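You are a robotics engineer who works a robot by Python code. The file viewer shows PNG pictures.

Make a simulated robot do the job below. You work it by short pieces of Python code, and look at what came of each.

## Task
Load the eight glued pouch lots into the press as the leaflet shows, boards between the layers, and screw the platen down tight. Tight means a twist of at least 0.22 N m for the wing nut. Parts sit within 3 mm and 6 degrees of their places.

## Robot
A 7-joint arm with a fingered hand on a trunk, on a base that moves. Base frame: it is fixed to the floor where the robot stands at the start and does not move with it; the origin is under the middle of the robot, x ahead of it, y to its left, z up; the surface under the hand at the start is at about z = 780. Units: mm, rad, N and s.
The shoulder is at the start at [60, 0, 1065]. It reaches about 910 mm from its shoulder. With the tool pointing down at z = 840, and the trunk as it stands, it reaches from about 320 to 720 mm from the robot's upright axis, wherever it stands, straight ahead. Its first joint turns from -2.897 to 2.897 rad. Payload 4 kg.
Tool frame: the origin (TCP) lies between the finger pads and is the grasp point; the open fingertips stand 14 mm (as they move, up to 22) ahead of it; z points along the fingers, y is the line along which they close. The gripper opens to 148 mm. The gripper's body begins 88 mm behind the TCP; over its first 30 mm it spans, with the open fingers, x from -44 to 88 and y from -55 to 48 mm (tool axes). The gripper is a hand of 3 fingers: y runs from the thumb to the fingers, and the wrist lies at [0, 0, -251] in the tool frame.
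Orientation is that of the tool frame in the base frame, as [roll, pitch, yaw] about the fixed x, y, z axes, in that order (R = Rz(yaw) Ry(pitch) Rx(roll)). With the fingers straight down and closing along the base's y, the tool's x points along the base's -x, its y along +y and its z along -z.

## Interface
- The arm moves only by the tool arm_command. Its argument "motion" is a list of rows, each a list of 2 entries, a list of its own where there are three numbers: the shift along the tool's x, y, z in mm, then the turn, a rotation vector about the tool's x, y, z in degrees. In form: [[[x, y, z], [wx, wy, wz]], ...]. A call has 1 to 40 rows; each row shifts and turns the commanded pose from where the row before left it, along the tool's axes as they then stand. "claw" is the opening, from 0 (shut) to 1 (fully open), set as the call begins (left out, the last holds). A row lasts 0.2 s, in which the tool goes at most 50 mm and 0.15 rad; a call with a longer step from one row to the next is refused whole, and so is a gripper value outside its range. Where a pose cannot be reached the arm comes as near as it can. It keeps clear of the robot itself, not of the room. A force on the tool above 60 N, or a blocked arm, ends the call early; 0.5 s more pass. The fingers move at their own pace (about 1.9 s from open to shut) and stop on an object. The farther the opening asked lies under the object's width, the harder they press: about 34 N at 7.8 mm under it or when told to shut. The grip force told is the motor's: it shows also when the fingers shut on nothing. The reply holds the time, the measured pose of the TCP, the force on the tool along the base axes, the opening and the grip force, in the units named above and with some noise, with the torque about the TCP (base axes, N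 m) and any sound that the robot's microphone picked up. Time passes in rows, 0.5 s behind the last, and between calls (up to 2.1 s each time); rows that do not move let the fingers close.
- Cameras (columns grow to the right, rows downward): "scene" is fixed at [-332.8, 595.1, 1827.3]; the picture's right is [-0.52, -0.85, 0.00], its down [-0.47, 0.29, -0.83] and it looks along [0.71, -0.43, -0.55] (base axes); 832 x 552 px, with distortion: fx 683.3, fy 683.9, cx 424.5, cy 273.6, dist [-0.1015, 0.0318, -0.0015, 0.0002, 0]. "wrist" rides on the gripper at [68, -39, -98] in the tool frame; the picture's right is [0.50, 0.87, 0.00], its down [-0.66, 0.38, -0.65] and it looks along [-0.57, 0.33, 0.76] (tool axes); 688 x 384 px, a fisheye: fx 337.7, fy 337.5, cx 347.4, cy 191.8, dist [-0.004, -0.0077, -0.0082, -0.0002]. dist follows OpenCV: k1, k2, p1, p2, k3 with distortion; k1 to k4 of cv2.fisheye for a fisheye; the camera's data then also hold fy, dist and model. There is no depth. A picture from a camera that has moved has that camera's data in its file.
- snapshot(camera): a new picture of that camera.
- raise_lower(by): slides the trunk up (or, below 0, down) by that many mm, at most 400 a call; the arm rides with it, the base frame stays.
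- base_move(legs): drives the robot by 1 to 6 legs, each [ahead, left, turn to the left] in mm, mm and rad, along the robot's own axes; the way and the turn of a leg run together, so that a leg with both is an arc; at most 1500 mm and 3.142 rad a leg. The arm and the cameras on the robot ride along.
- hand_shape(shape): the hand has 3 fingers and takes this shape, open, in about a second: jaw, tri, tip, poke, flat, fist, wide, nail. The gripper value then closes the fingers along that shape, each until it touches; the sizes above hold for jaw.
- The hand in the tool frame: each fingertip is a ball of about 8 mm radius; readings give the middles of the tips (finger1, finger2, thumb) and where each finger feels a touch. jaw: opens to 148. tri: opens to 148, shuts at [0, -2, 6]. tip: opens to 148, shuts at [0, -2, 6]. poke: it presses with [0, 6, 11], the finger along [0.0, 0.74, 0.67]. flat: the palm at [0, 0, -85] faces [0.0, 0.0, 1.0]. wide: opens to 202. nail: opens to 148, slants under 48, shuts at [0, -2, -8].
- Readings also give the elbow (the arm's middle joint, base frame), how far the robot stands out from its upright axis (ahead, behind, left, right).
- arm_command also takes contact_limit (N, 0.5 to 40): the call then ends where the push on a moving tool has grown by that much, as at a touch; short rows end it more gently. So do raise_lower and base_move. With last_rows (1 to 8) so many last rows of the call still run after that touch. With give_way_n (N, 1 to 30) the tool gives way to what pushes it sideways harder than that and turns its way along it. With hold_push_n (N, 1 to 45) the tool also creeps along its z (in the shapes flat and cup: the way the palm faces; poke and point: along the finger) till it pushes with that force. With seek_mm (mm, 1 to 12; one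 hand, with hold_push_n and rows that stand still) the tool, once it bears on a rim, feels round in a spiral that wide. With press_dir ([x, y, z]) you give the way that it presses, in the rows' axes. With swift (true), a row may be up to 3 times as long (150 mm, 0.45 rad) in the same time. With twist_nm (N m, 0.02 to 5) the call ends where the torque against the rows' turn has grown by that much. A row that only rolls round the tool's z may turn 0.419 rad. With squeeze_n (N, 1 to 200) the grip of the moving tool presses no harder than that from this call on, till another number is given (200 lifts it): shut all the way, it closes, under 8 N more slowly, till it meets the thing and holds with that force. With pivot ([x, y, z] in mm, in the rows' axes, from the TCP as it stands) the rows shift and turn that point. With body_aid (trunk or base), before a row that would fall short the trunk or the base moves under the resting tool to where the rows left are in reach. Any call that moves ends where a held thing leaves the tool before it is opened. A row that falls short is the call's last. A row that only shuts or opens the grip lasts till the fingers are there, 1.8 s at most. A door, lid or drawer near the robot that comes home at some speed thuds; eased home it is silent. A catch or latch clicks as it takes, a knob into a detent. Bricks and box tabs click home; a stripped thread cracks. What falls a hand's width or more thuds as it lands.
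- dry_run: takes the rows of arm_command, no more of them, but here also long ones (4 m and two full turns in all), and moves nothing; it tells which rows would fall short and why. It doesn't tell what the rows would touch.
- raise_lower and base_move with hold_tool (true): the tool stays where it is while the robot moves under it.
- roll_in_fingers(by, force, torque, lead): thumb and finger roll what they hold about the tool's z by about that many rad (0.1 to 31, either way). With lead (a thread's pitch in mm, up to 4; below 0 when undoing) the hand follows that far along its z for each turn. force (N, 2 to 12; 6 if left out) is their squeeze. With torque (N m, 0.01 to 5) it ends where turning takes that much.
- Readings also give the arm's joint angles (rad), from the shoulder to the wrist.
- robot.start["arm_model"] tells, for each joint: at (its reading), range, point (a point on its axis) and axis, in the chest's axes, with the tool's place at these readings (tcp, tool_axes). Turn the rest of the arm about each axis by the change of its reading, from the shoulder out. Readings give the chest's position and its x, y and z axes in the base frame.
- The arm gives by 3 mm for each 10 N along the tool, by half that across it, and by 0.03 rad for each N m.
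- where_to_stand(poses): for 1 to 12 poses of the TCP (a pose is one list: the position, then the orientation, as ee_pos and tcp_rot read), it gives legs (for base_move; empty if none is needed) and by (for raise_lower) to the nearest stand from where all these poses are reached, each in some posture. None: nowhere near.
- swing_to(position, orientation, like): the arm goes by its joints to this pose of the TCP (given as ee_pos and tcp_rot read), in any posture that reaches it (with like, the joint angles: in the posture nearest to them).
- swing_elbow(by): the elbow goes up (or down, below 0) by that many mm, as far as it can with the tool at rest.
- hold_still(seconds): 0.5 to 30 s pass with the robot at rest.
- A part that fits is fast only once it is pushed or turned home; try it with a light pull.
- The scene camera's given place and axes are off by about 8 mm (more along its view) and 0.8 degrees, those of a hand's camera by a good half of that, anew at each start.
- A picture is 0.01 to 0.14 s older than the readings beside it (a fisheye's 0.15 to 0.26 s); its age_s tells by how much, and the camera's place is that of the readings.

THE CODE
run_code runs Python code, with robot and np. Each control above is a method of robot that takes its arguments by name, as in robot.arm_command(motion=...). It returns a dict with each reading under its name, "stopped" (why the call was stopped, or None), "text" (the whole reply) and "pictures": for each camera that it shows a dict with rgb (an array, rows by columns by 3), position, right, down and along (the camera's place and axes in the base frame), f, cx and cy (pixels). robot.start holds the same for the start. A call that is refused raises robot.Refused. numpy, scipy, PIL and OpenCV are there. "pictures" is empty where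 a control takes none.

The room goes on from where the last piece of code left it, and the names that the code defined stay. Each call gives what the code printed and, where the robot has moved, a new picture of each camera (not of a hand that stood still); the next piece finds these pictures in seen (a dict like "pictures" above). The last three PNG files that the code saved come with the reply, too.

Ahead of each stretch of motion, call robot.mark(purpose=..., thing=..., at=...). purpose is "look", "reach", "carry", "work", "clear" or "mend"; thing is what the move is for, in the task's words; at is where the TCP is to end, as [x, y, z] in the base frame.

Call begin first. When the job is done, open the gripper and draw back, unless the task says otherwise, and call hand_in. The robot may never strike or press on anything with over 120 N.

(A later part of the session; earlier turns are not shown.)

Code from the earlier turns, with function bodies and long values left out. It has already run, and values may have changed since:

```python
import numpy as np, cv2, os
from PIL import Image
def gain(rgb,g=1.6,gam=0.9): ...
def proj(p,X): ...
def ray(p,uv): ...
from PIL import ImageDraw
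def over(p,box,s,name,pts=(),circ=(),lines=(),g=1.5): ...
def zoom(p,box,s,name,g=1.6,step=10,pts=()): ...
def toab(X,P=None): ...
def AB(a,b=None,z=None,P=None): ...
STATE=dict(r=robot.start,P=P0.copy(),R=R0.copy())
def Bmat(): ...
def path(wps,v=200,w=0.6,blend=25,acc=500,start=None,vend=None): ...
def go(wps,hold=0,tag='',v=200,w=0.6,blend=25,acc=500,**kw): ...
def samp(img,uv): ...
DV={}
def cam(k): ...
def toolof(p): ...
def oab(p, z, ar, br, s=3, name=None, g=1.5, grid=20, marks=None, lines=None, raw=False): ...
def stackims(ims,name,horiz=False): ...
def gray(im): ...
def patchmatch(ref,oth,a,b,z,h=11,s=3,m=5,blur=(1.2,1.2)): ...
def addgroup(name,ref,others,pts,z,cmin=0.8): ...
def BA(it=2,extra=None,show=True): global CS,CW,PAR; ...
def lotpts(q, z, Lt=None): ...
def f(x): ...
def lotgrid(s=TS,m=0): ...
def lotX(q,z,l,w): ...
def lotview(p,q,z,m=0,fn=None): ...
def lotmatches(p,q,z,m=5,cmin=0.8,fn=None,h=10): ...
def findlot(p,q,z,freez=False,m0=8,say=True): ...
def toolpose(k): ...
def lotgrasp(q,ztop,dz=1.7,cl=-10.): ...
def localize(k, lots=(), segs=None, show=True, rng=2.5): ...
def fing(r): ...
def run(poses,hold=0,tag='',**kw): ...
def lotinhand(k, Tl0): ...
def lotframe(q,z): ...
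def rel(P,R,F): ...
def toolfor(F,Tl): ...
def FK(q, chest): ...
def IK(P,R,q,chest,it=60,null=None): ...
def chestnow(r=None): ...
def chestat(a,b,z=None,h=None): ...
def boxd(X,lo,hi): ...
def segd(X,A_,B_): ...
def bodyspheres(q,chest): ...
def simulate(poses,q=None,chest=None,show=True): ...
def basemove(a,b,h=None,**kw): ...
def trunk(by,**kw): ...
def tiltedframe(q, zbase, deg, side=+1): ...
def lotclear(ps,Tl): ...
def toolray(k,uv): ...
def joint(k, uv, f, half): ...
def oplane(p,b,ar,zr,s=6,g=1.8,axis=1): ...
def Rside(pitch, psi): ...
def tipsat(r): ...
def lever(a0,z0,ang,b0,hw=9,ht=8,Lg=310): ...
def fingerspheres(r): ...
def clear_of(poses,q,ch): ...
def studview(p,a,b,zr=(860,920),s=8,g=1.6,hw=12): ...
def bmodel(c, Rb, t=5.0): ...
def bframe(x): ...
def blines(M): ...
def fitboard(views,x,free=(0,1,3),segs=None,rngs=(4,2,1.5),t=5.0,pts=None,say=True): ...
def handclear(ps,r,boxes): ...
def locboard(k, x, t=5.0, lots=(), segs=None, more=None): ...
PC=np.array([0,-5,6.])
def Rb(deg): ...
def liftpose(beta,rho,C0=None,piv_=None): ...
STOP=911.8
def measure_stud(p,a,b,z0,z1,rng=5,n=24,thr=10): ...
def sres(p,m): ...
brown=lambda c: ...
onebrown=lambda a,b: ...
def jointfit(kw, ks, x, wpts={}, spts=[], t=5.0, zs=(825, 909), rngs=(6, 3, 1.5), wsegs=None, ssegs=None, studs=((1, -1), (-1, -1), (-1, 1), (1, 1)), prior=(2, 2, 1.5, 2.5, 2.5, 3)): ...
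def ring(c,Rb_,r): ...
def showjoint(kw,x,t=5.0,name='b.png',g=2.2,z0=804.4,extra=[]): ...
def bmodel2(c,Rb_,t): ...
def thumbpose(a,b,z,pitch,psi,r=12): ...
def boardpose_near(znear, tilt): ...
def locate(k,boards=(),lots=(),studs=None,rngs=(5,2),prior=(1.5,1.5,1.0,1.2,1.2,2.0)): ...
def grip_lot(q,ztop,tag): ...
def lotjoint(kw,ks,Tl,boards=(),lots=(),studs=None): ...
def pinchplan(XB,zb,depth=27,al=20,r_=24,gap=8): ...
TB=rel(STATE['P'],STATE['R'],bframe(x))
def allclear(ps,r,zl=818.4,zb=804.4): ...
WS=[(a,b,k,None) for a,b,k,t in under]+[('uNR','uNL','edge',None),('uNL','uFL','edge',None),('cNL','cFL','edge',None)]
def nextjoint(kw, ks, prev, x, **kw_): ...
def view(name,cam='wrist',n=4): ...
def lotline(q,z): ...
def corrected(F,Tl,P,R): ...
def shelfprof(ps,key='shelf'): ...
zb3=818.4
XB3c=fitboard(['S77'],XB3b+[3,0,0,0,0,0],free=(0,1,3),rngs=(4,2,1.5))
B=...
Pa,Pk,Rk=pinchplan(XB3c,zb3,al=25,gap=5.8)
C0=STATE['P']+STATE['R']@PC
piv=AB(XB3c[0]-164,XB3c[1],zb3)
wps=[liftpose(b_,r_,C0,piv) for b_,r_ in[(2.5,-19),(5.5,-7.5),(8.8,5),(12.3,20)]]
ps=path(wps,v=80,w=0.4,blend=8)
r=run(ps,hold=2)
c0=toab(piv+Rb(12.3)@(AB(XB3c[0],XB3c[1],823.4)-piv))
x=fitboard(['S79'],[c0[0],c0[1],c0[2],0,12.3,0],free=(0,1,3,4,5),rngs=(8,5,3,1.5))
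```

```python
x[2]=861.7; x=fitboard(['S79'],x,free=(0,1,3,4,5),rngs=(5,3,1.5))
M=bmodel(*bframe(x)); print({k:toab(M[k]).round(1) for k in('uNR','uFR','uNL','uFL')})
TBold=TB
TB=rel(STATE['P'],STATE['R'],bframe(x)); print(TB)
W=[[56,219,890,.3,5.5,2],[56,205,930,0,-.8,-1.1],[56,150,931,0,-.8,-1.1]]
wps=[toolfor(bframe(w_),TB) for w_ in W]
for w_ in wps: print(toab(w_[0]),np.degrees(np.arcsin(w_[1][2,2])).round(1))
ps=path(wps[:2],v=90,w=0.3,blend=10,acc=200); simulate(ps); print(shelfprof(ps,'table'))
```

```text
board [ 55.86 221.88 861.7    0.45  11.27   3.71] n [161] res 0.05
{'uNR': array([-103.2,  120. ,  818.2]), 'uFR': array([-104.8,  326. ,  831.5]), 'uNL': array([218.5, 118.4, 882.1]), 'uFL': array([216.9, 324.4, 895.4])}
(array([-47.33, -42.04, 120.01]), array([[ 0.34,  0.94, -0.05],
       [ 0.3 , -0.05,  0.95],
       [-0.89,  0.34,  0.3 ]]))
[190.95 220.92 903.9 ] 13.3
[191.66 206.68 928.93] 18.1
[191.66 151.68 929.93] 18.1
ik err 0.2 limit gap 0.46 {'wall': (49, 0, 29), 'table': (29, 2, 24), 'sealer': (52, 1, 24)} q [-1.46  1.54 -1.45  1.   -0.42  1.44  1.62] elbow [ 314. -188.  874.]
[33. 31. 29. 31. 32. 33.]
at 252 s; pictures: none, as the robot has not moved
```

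```python
r=run([],hold=1,claw=0.0,squeeze_n=200)
W=[[56,218,890,.3,5.5,2],[56,205,930,0,-.8,-1.1],[56,185,931,0,-.8,-1.1]]
wps=[toolfor(bframe(w_),TB) for w_ in W]
ps=path(wps,v=80,w=0.3,blend=10,acc=200)
r=run(ps,hold=2)
view('S80','scene'); view('W80')
x=fitboard(['S80'],[56,185,930,0,0,0],free=(0,1,3,4,5),rngs=(8,5,3,1.5))
over(cam('S80'),(160,270,440,470),5,'a.png',lines=blines(bmodel(*bframe(x))))
```

```text
t 253.0 stop None | abz [190.61 223.64 888.9 ] err [ 0.25  2.01 -0.19] [ 0.24 -0.12 -0.06] | F [-0.2, 0.0, -1.4] T [0.2, 0.07, 0.02] | w 8.8 34.2
    tips [[5.1, 2.7, 4.8], [-3.4, 3.3, 4.7], [-0.4, -10.8, 2.5]] ['mean force: [0.11, 0.59, -1.99]', 'touch: [[24.8, 6.7, -20.3], [-34.6, 9.5, -42.9], [0.3, -6.7, 3.9]]']
 t 254.9 stop None | abz [191.7  187.42 929.9 ] err [ 0.71  0.23 -0.03] [-0.04 -0.07  0.24] | F [0.0, 0.1, -2.0] T [0.34, 0.1, -0.02] | w 8.7 34.0
    tips [[5.1, 4.6, 5.3], [-3.4, 3.3, 4.7], [-0.4, -10.8, 2.5]] ['mean force: [-0.1, 0.35, -2.68]', 'touch: [[25.8, 8.9, -21.9], [-34.0, 10.8, -41.7], [0.3, -7.2, 5.4]]']
board [ 56.98 184.98 930.    -0.35   0.18   0.08] n [180] res 0.04
at 255 s; pictures: scene, wrist, a.png
```

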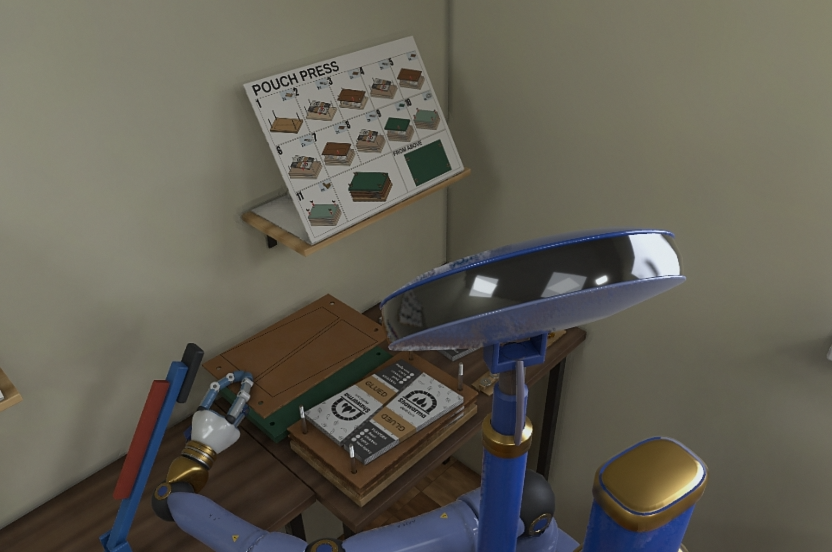

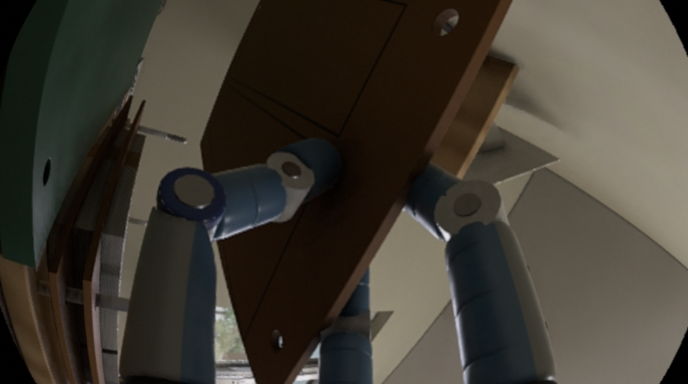

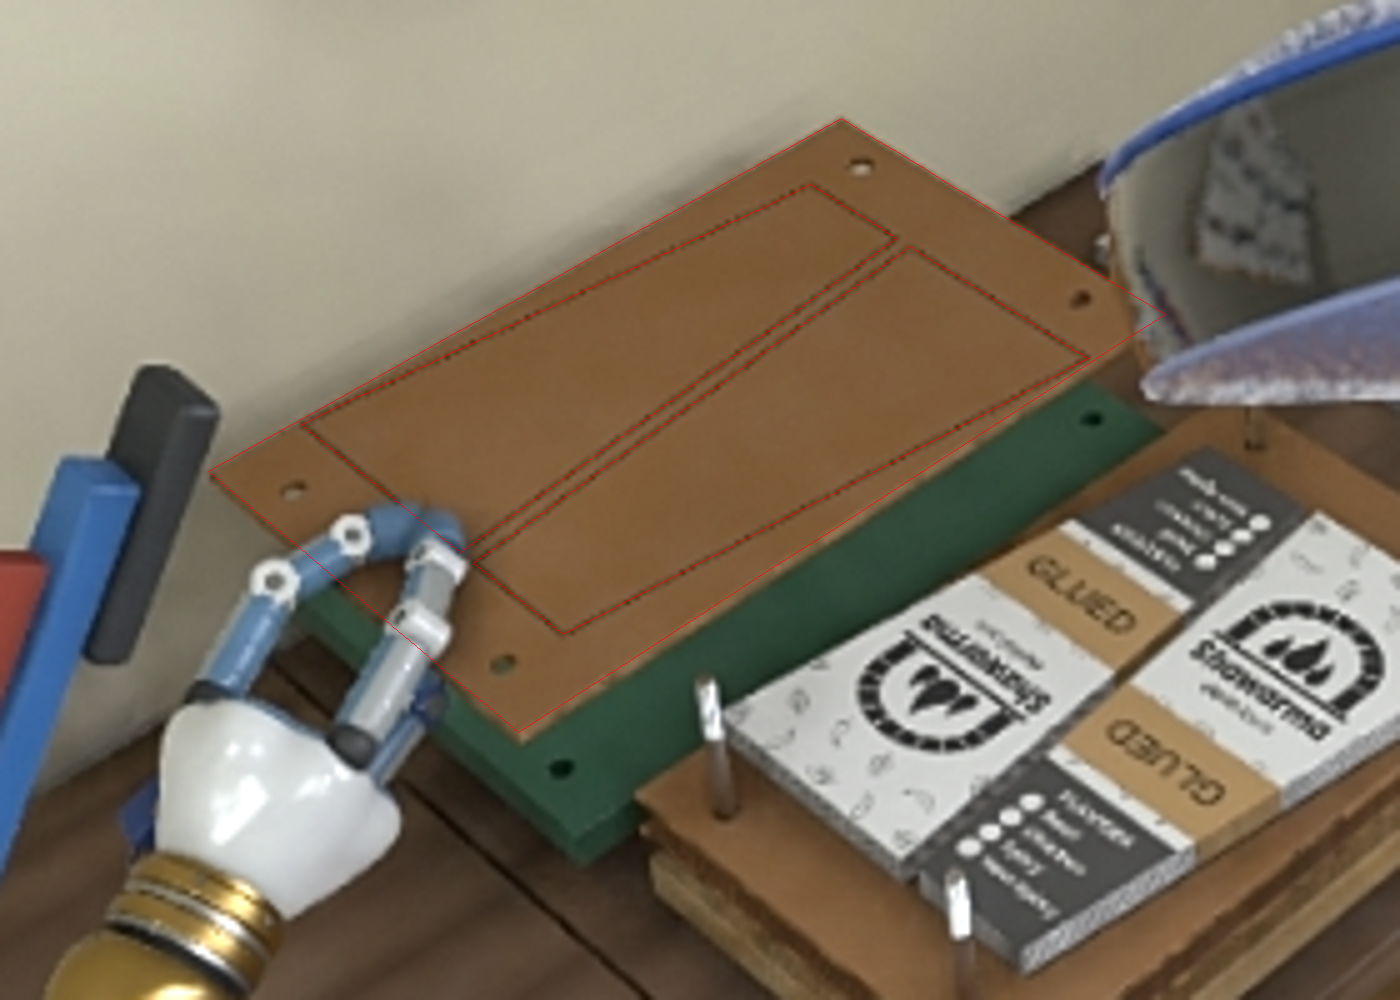

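```python
print(WS)
DV['W80']=np.zeros(6)
showjoint('W80',x)
TB=rel(STATE['P'],STATE['R'],bframe(x))
W=[[52,100,931,0,0,0],[40,15,930,0,0,0],[0,0,926,0,0,0]]
wps=[toolfor(bframe(w_),TB) for w_ in W]
ps=path(wps,v=100,w=0.3,blend=20,acc=200); simulate(ps); print(shelfprof(ps,'table'),shelfprof(ps,'studs')); allclear(ps,12,zl=856.3,zb=842.3)
```

```text
[('vN1', 'vN2', 'dark', None), ('vN2', 'vN3', 'dark', None), ('vN3', 'vN4', 'dark', None), ('vN4', 'vN1', 'dark', None), ('vF1', 'vF2', 'dark', None), ('vF2', 'vF3', 'dark', None), ('vF3', 'vF4', 'dark', None), ('vF4', 'vF1', 'dark', None), ('uNR', 'uNL', 'edge', None), ('uNL', 'uFL', 'edge', None), ('cNL', 'cFL', 'edge', None)]
ik err 0.1 limit gap 0.53 {'table': (34, 6, 24), 'sealer': (53, 0, 24), 'studs': (44, 12, 28)} q [-2.12  1.5  -1.46  1.94 -0.43  1.2   1.77] elbow [ 346. -405.  889.]
[34. 34. 34. 34. 34. 34. 34. 35. 41. 48. 52. 51. 51.] [111. 105.  98.  93.  90.  89.  91.  94.  94.  80.  63.  50.  44.]
min studs/board/lots/table [16. 12. 22. 51.]
at 255 s; pictures: b.png
```

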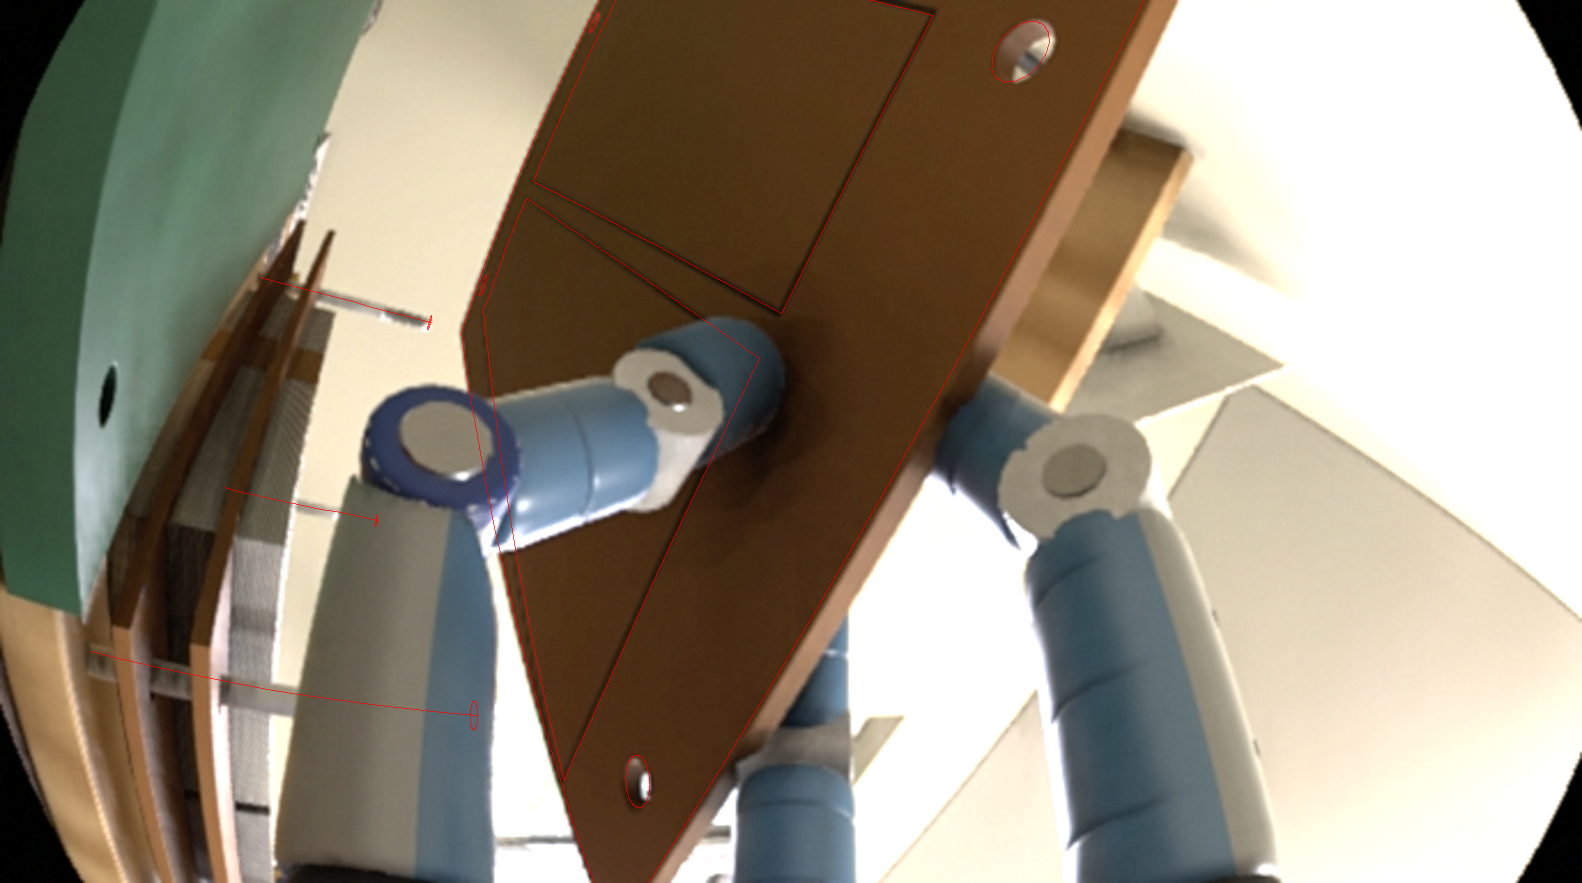

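```python
ps2=path([toolfor(bframe([0,0,z,0,0,0]),TB) for z in(900,878)],v=50,start=wps[-1])
q_=simulate(ps); simulate(ps2,q=q_); allclear(ps2,12,zl=856.3,zb=842.3)
B2={'layer':((-121,-101,842),(125,101,856.3)),'b2':((-164,-104,780),(165,104,842.3)),'table':((-555,-127,700),(197,335,780)),'table2':((197,-18,700),(1200,335,780))}
for p_ in ps2: print(toab(p_[0]).round(),{k:(float(v[0]),v[2]) for k,v in handclear([p_],12,B2).items()})
r=run(ps,hold=4)
view('S81','scene'); view('W81')
x=fitboard(['S81'],[0,0,926,0,0,0],free=(0,1,3,4,5),rngs=(5,3,1.5))
DV['W81']=np.zeros(6); showjoint('W81',x)
```

```text
ik err 0.1 limit gap 0.53 {'table': (34, 6, 24), 'sealer': (53, 0, 24), 'studs': (44, 12, 28)} q [-2.12  1.5  -1.46  1.94 -0.43  1.2   1.77] elbow [ 346. -405.  889.]
ik err 0.1 limit gap 0.5 {'table': (3, 5, 29), 'studs': (44, 5, 28)} q [-2.1   1.56 -1.37  1.92 -0.36  1.22  1.83] elbow [ 348. -401.  864.]
min studs/board/lots/table [  9. -12.   0.   3.]
[135.   3. 919.] {'layer': (17.5, 15), 'b2': (4.8, 16), 'table': (55.6, 18), 'table2': (43.8, 18)}
[135.   3. 910.] {'layer': (13.3, 15), 'b2': (-3.8, 16), 'table': (48.6, 18), 'table2': (35.2, 18)}
[135.   3. 901.] {'layer': (9.3, 14), 'b2': (-12.0, 16), 'table': (42.1, 18), 'table2': (26.7, 18)}
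[135.   3. 893.] {'layer': (4.5, 14), 'b2': (-12.0, 16), 'table': (36.1, 18), 'table2': (18.2, 18)}
[135.   3. 884.] {'layer': (0.9, 13), 'b2': (-12.0, 16), 'table': (30.7, 19), 'table2': (9.6, 18)}
[135.   3. 877.] {'layer': (-2.5, 13), 'b2': (-12.0, 16), 'table': (24.3, 17), 'table2': (2.7, 18)}
 t 259.1 stop None | abz [135.65   3.14 924.8 ] err [ 0.35  1.11 -0.7 ] [ 0.09 -0.22  0.02] | F [0.4, -0.8, -2.5] T [0.34, 0.04, -0.01] | w 8.7 33.8
    tips [[4.8, 3.1, 5.2], [-3.4, 3.3, 4.7], [0.2, -12.1, 3.1]] ['mean force: [0.0, -0.3, -2.73]', 'touch: [[26.0, 8.8, -21.3], [-33.0, 11.5, -42.4], [0.5, -7.5, 4.5]]']
board [  0.66  -0.6  926.    -0.16   0.01  -0.23] n [172] res 0.04
at 259 s; pictures: scene, wrist, b.png
```

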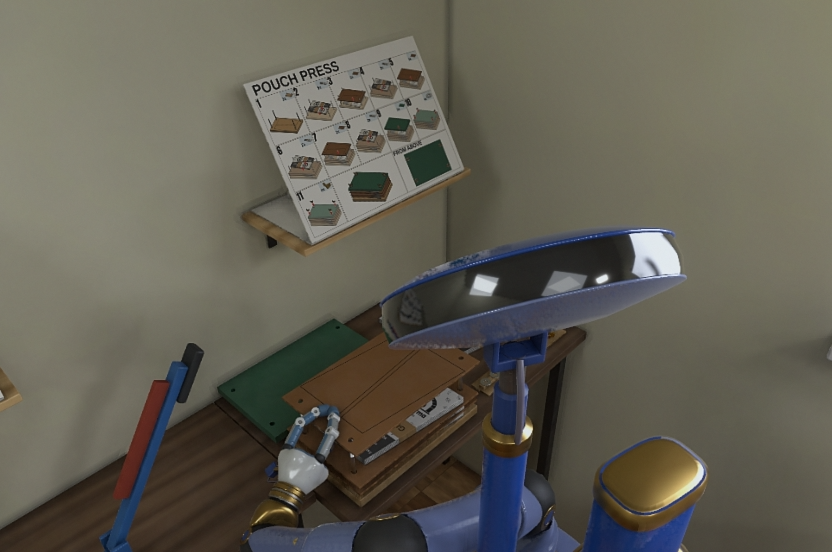

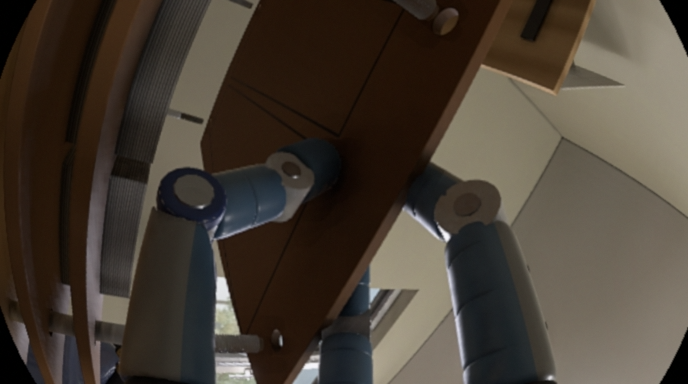

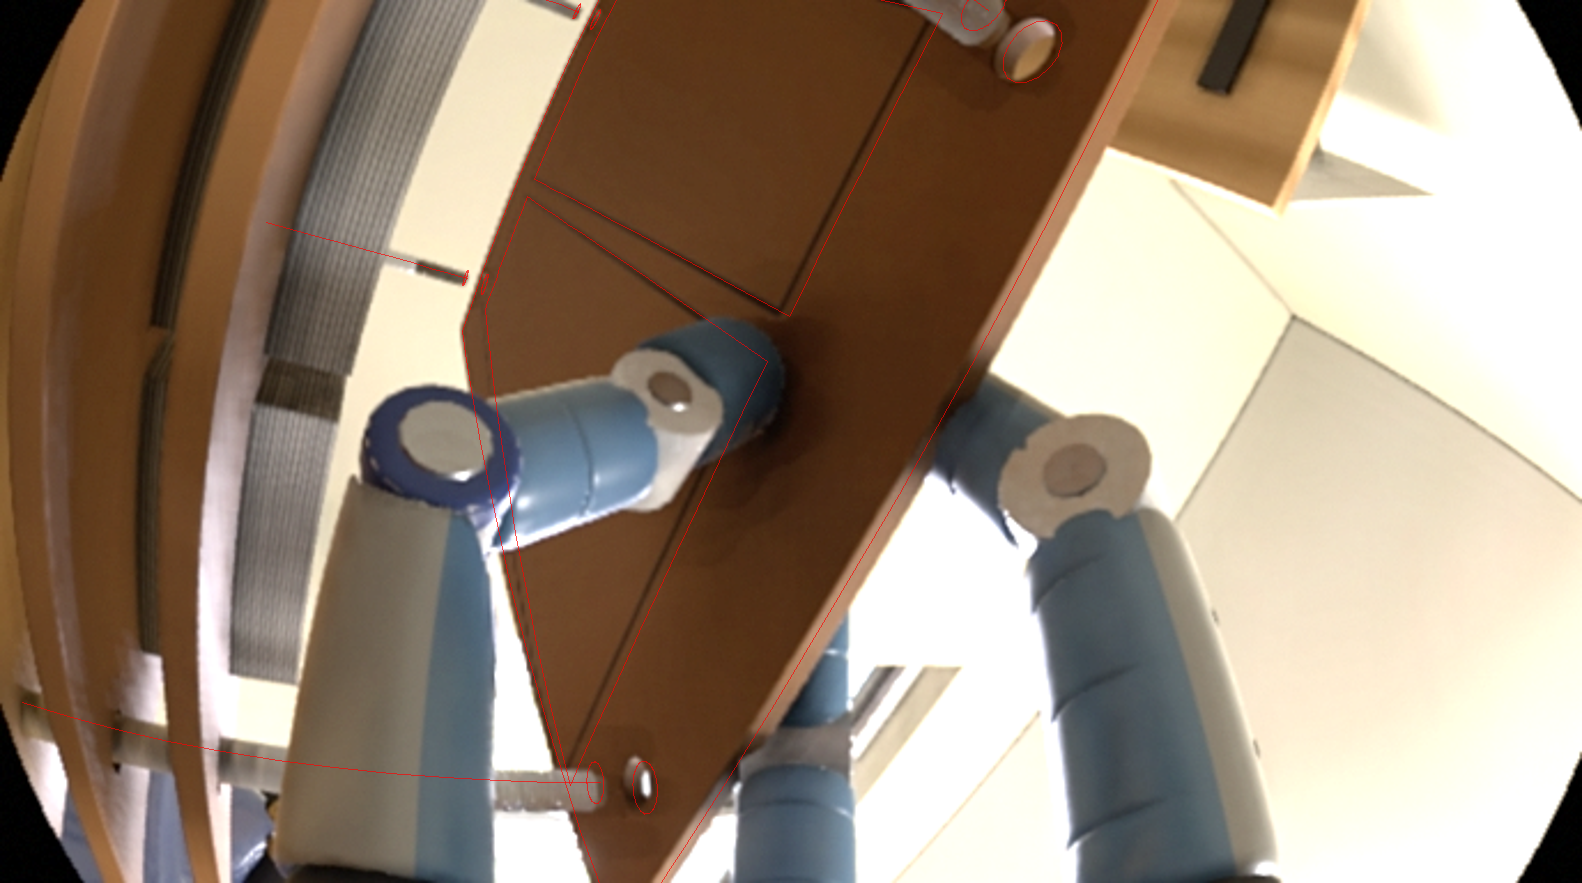

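```python
x=jointfit('W81','S81',[0.66,-0.6,926,-0.16,0,-0.2],wpts={'gFL':(1025/2.3-0.5,50/2.3-0.5),'gNL':(638/2.3-0.5,782/2.3-0.5),'vF2':(780/2.3-0.5,311/2.3-0.5),'uNR':(462/2.3-.5,329/2.3-.5)} if False else {},wsegs=WS,zs=(860,908),rngs=(6,4,2.5,1.5))
showjoint('W81',x)
zoom(cam('W81'),(385,0,475,50),14,'a.png',g=2.5,step=5)
zoom(cam('W81'),(210,320,300,365),14,'c.png',g=2.5,step=5)
```

```text
board [ -0.78   1.04 923.98  -0.12  -0.08  -0.13] D [  3.05  -1.45  -2.79 -19.67  -5.7   -5.94] res scene 0.03 under 0.18 368 studs 0.25 26
NR [-0.94  1.35  7.54] NL [-0.94  0.71  7.14] FR [-0.64  1.35  7.23] FL [-0.64  0.71  6.83]
at 259 s; pictures: b.png, a.png, c.png
```

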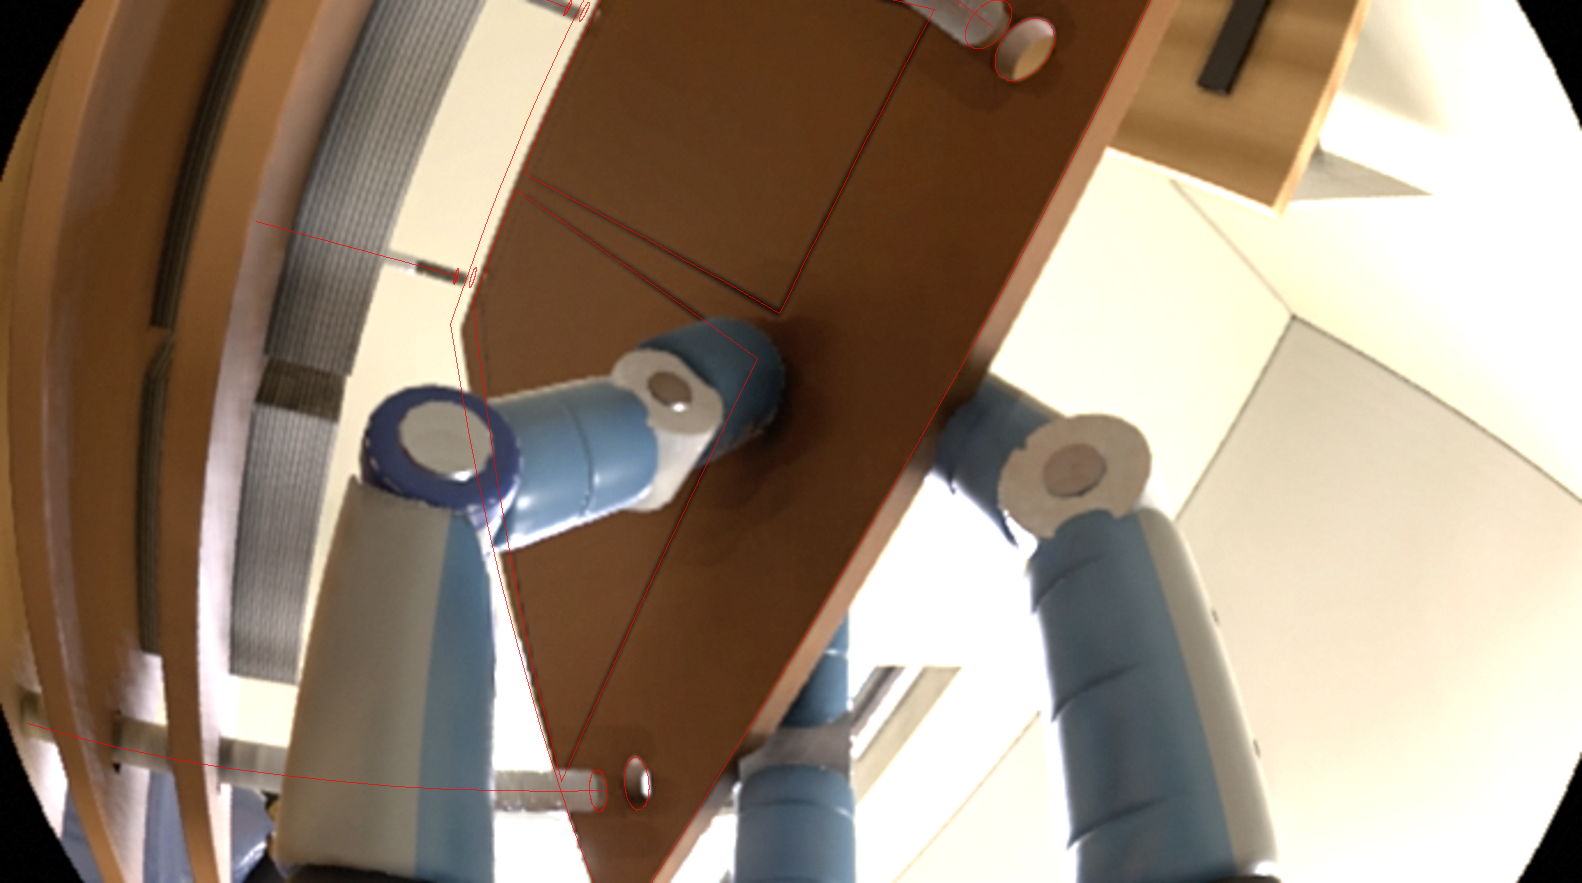

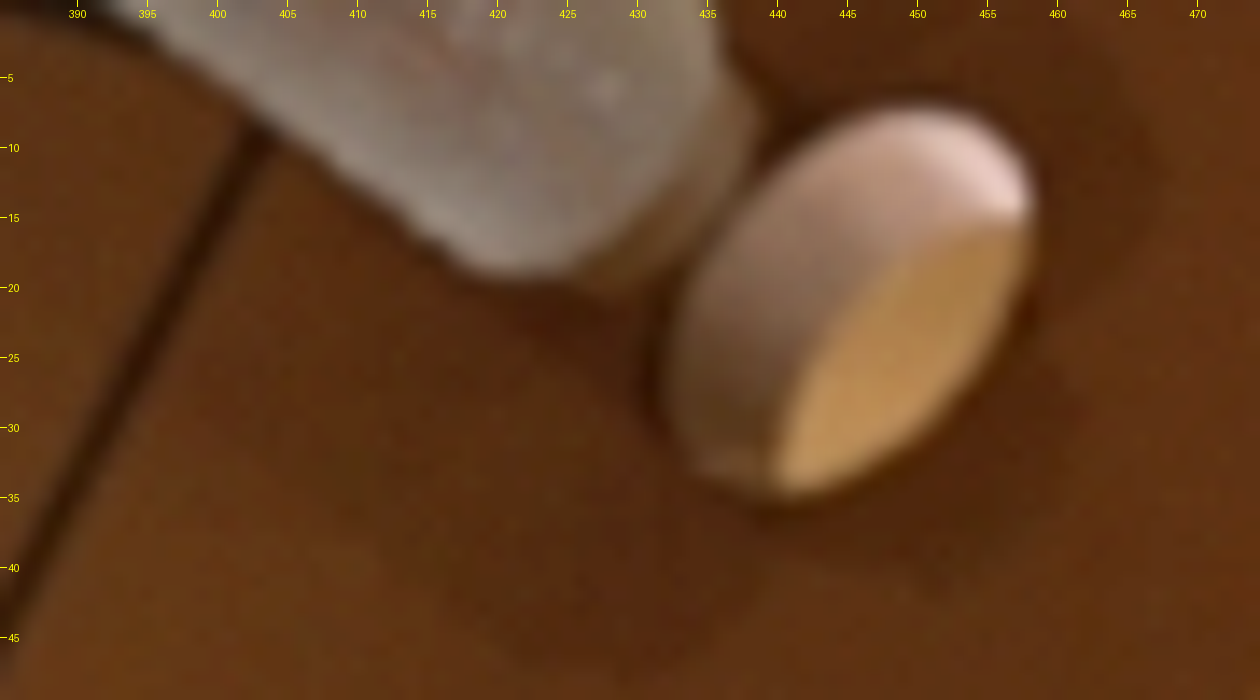

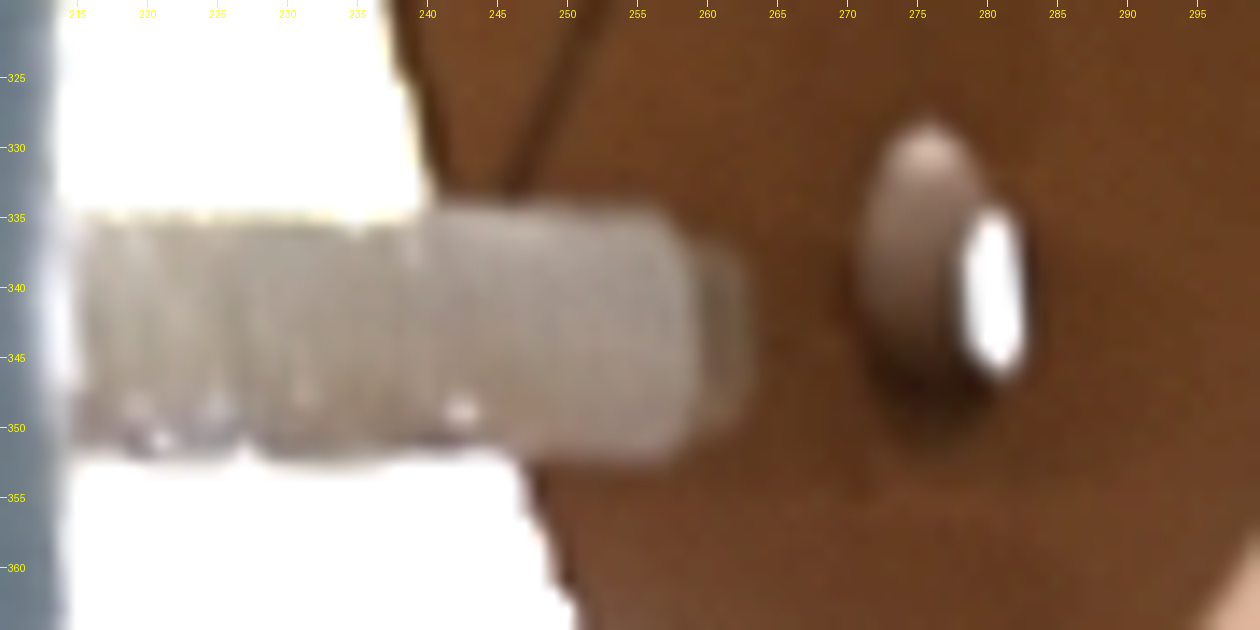

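```python
M=bmodel2(*bframe(x),5); print({k:proj(cam('W81'),M[k]).round() for k in M if k[0]=='v'})
WS2=WS+[('uNR','uFR','edge',None)]
DV['W81']=np.zeros(6)
wp={'gFL':(445.2,21.0),'gNL':(276.3,339.8),'uNR':(200.5,143)}
sp=[(AB(-146.8,-70,STOP),(203,120.7)),(AB(-146.8,70,STOP),(251.5,4.5)),(AB(146.8,-70,STOP),(260.8,343.6)),(AB(146.8,70,STOP),(431.5,11.5))]
x=jointfit('W81','S81',[0.66,-0.6,926,-0.16,0,-0.2],wpts=wp,spts=sp,wsegs=WS2,zs=(845,908),rngs=(6,2.5,1.5))
showjoint('W81',x)
```

```text
{'vN1': array([272., -22.]), 'vN2': array([227.,  74.]), 'vN3': array([338., 136.]), 'vN4': array([406.,   4.]), 'vF1': array([244., 339.]), 'vF2': array([329., 155.]), 'vF3': array([224.,  82.]), 'vF4': array([205., 131.])}
board [ -0.27   0.46 924.69  -0.09  -0.11  -0.15] D [ 1.59 -1.11  1.15  2.3   3.37 -2.7 ] res scene 0.04 under 0.18 407 studs 0.2 25
NR [-0.39  0.69  8.36] NL [-0.39  0.2   7.8 ] FR [-0.16  0.69  7.99] FL [-0.16  0.2   7.43]
at 259 s; pictures: b.png
```

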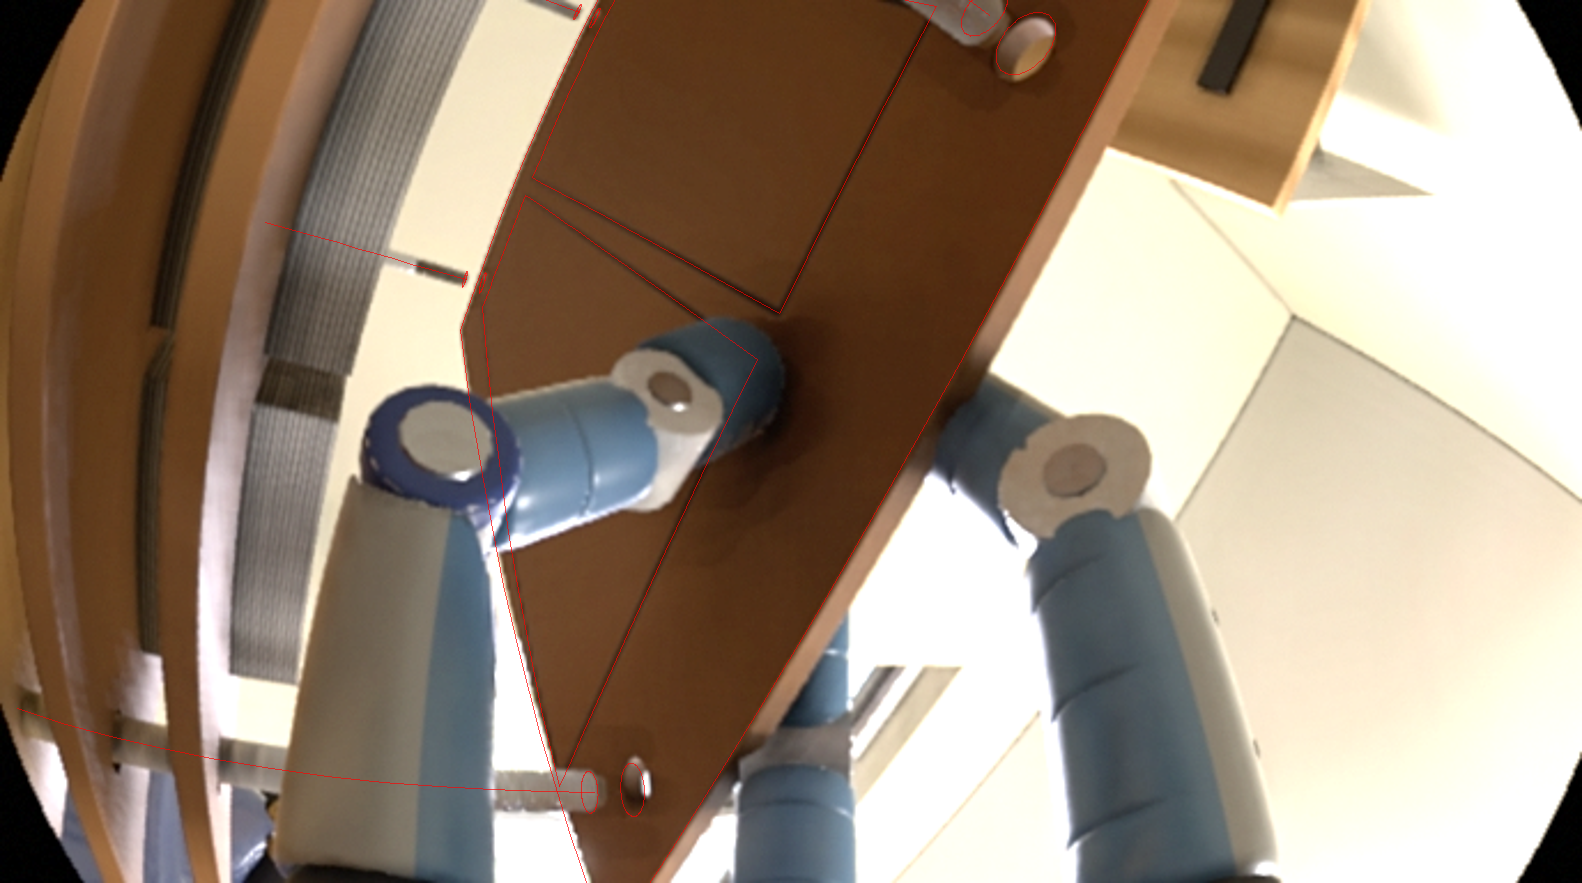

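```python
def azim(p,q):
    d=Bmat().T@np.ravel(ray(p,np.array(q,float))); return np.arctan2(d[1],d[0])
def azprofile(p,a,b,z,half=9,dz=(0,),n=181):
    # colours across the vertical line (a,b) at height z, against sideways offset in mm
    C=toab(p['position']); v=np.array([a-C[0],b-C[1]]); v/=np.linalg.norm(v); nrm=np.array([v[1],-v[0]]); s=np.linspace(-half,half,n)
    X=lambda zz:AB(a+s*nrm[0],b+s*nrm[1],np.full(n,zz))
    return s,np.array([samp(p['rgb'],proj(p,X(z+d))[None])[0] for d in dz]),nrm
def rectify(k,z0,z1,name,half=10,sc=24,g=2.5,studs=((1,-1),(1,1))):
    p=cam(k); ims=[]
    for i,j in studs:
        zs=np.arange(z1,z0,-1/sc); s,I,nrm=azprofile(p,i*146.8,j*70,0,half,zs,n=2*half*sc+1)
        im=Image.fromarray(gain(np.clip(I,0,255).astype(np.uint8),g)); D=ImageDraw.Draw(im,'RGBA')
        for t in range(-half,half+1):
            u=(t+half)*sc; D.line([u,0,u,im.height],fill=(0,255,255,110 if t in(-4,4) else 45)); D.text((u-4,2),str(t),fill=(255,255,0,255))
        for z in range(int(z0/5+1)*5,int(z1),5): D.text((2,(z1-z)*sc-5),str(z),fill=(255,255,0,255))
        ims.append(im); print((i,j),'right of picture =',nrm.round(2))
    W_=Image.new('RGB',(sum(i.width+10 for i in ims),ims[0].height)); u=0
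    for im in ims: W_.paste(im,(u,0)); u+=im.width+10
    W_.save(name)
rectify('W81',895,928,'a.png',sc=28)
```

```text
(1, -1) right of picture = [-0.8  0.6]
(1, 1) right of picture = [0.36 0.93]
at 259 s; pictures: a.png
```

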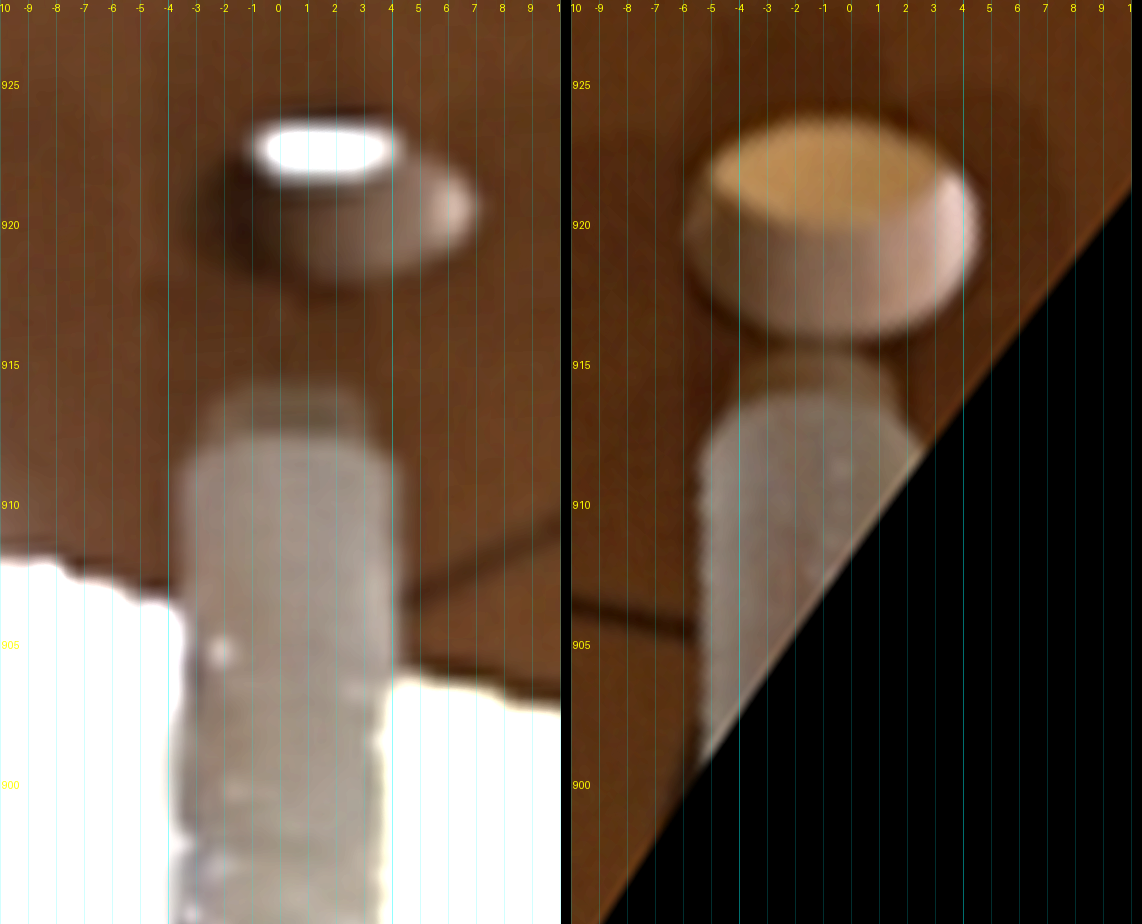

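```python
x=np.array([-0.85,1.2,923.9,-0.13,-0.08,-0.15]); TB=rel(STATE['P'],STATE['R'],bframe(x))
def bp(zn,th,an=0,bn=0,yaw=0,roll=0,t=5):
    c,Rb_=bframe([0,0,0,yaw,th,roll]); g=c+146.8*Rb_[:,0]-t*Rb_[:,2]
    return c+AB(146.8+an,bn,zn)-g,Rb_
wps=[toolfor(bp(917.5,0.3,0),TB),toolfor(bp(915.5,1.6,-0.1),TB),toolfor(bp(913.3,3.8,-0.4),TB)]
for w_ in wps: print(toab(w_[0]),{k:(float(v[0]),v[2]) for k,v in handclear([w_],12,B2).items()})
ps=path(wps,v=12,w=0.045,blend=2,acc=100); print(len(ps))
r=run(ps,hold=4,contact_limit=2.5)
view('S82','scene'); view('W82')
c_=toab(bp(913.3,3.8,-0.4)[0]); xs=fitboard(['S82'],[c_[0],0,c_[2],0,3.8,0],free=(0,1,3,4,5),rngs=(4,2,1.5)); print(c_)
DV['W82']=DV['W81'].copy(); rectify('W82',888,921,'a.png',sc=28)
```

```text
[135.48   1.62 924.23] {'layer': (20.5, 16), 'b2': (10.5, 16), 'table': (61.7, 18), 'table2': (50.2, 18)}
[135.23   1.62 921.97] {'layer': (21.1, 16), 'b2': (8.8, 16), 'table': (62.6, 18), 'table2': (50.3, 18)}
[134.69   1.62 919.33] {'layer': (21.0, 15), 'b2': (7.0, 16), 'table': (65.0, 18), 'table2': (51.7, 18)}
8
 t 261.8 stop None | abz [135.46   2.68 918.8 ] err [ 0.81  1.03 -0.53] [-0.32 -0.23  0.22] | F [0.2, -0.2, -2.6] T [0.35, 0.11, -0.03] | w 8.7 33.8
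    tips [[4.8, 3.1, 5.2], [-3.4, 3.3, 4.7], [0.2, -12.1, 3.1]] ['mean force: [-0.03, -0.19, -2.79]', 'touch: [[25.8, 7.9, -22.2], [-32.9, 11.2, -42.6], [0.0, -8.3, 5.3]]']
board [ -0.94   1.18 908.56  -0.08   3.21  -0.19] n [172] res 0.04
[ -0.41  -0.   908.56]
(1, -1) right of picture = [-0.78  0.63]
(1, 1) right of picture = [0.34 0.94]
at 262 s; pictures: scene, wrist, a.png
```

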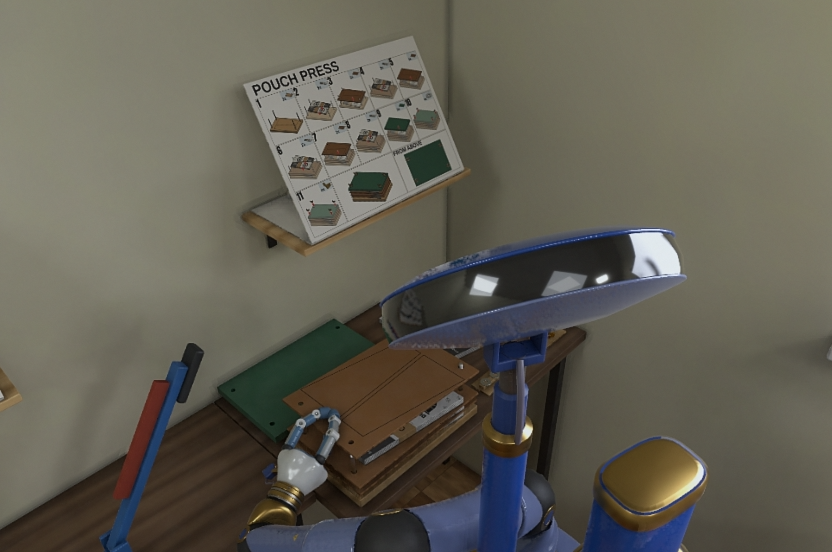

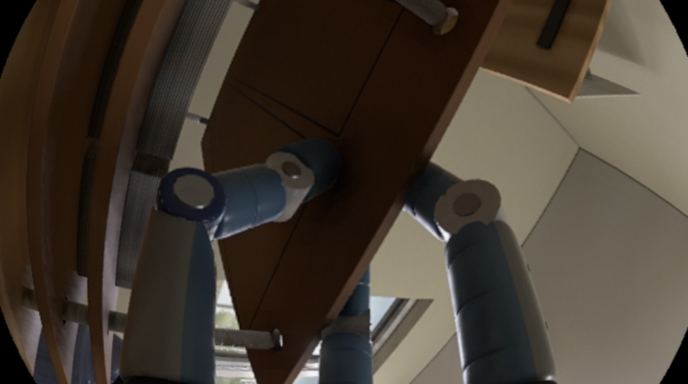

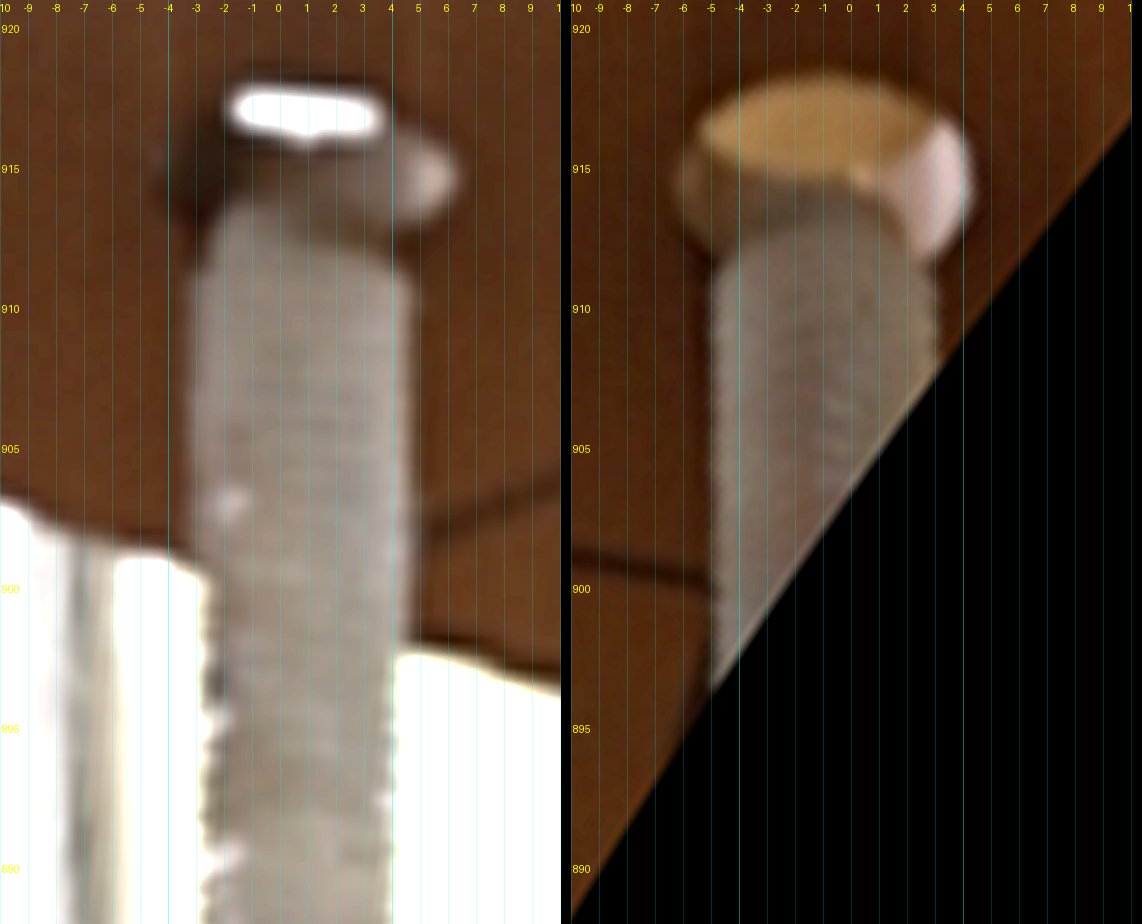

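```python
TB=rel(STATE['P'],STATE['R'],bp(913.1,3.21,-0.3,0.1,-0.08,-0.19))
wps=[toolfor(bp(910.3,4.2,-0.45),TB),toolfor(bp(909.3,5.4,-0.7),TB),toolfor(bp(909.0,6.3,-0.9),TB)]
for w_ in wps: print(toab(w_[0]),{k:(float(v[0]),v[2]) for k,v in handclear([w_],12,B2).items()})
ps=path(wps,v=10,w=0.04,blend=2,acc=100); print(len(ps))
r=run(ps,hold=4,contact_limit=2.5)
view('S83','scene'); view('W83')
def scenefit(k,th,zn,an=0,t=5,free=(0,1,3,4,5),**kw):
    x=np.array([0,0,0,0,th,0.])
    for it in range(2):
        x[2]=toab(bp(zn,x[4],an,t=t)[0])[2]; x=fitboard([k],x,free=free,rngs=(5,3,1.5) if it==0 else (2,1.5),t=t,say=it==1,**kw)
    M=bmodel(*bframe(x),t); print({n:(toab(M['g'+n])-[i*146.8,j*70,0]).round(1) for n,(i,j) in dict(NR=(-1,-1),NL=(1,-1),FR=(-1,1),FL=(1,1)).items()}); return x
xs=scenefit('S83',5.5,909.0)
DV['W83']=DV['W81'].copy(); rectify('W83',888,921,'a.png',sc=28)
```

```text
[134.43   1.48 916.33] {'layer': (19.9, 15), 'b2': (4.4, 16), 'table': (64.6, 18), 'table2': (50.7, 18)}
[134.06   1.48 915.07] {'layer': (19.9, 15), 'b2': (3.7, 16), 'table': (66.0, 16), 'table2': (51.7, 18)}
[133.77   1.48 914.58] {'layer': (20.1, 15), 'b2': (3.6, 16), 'table': (65.9, 16), 'table2': (53.0, 18)}
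7
 t 264.2 stop None | abz [134.09   2.4  913.9 ] err [ 0.8   0.55 -0.68] [-0.16 -0.04 -0.07] | F [0.9, -0.9, -2.9] T [0.26, 0.09, 0.03] | w 8.4 33.9
    tips [[4.8, 3.1, 5.2], [-3.4, 3.3, 4.7], [0.2, -12.1, 3.1]] ['mean force: [-0.06, -0.85, -2.47]', 'touch: [[26.2, 7.3, -22.2], [-33.5, 10.9, -42.7], [-0.4, -8.3, 4.7]]']
board [ -0.29   0.33 898.13  -0.06   6.08  -0.68] n [174] res 0.04
{'NR': array([  1. ,   0.3, 878.5]), 'NL': array([ -0.7,   0.4, 909.5]), 'FR': array([  1.2,   0.2, 876.8]), 'FL': array([ -0.6,   0.2, 907.9])}
(1, -1) right of picture = [-0.77  0.64]
(1, 1) right of picture = [0.33 0.94]
at 264 s; pictures: scene, wrist, a.png
```

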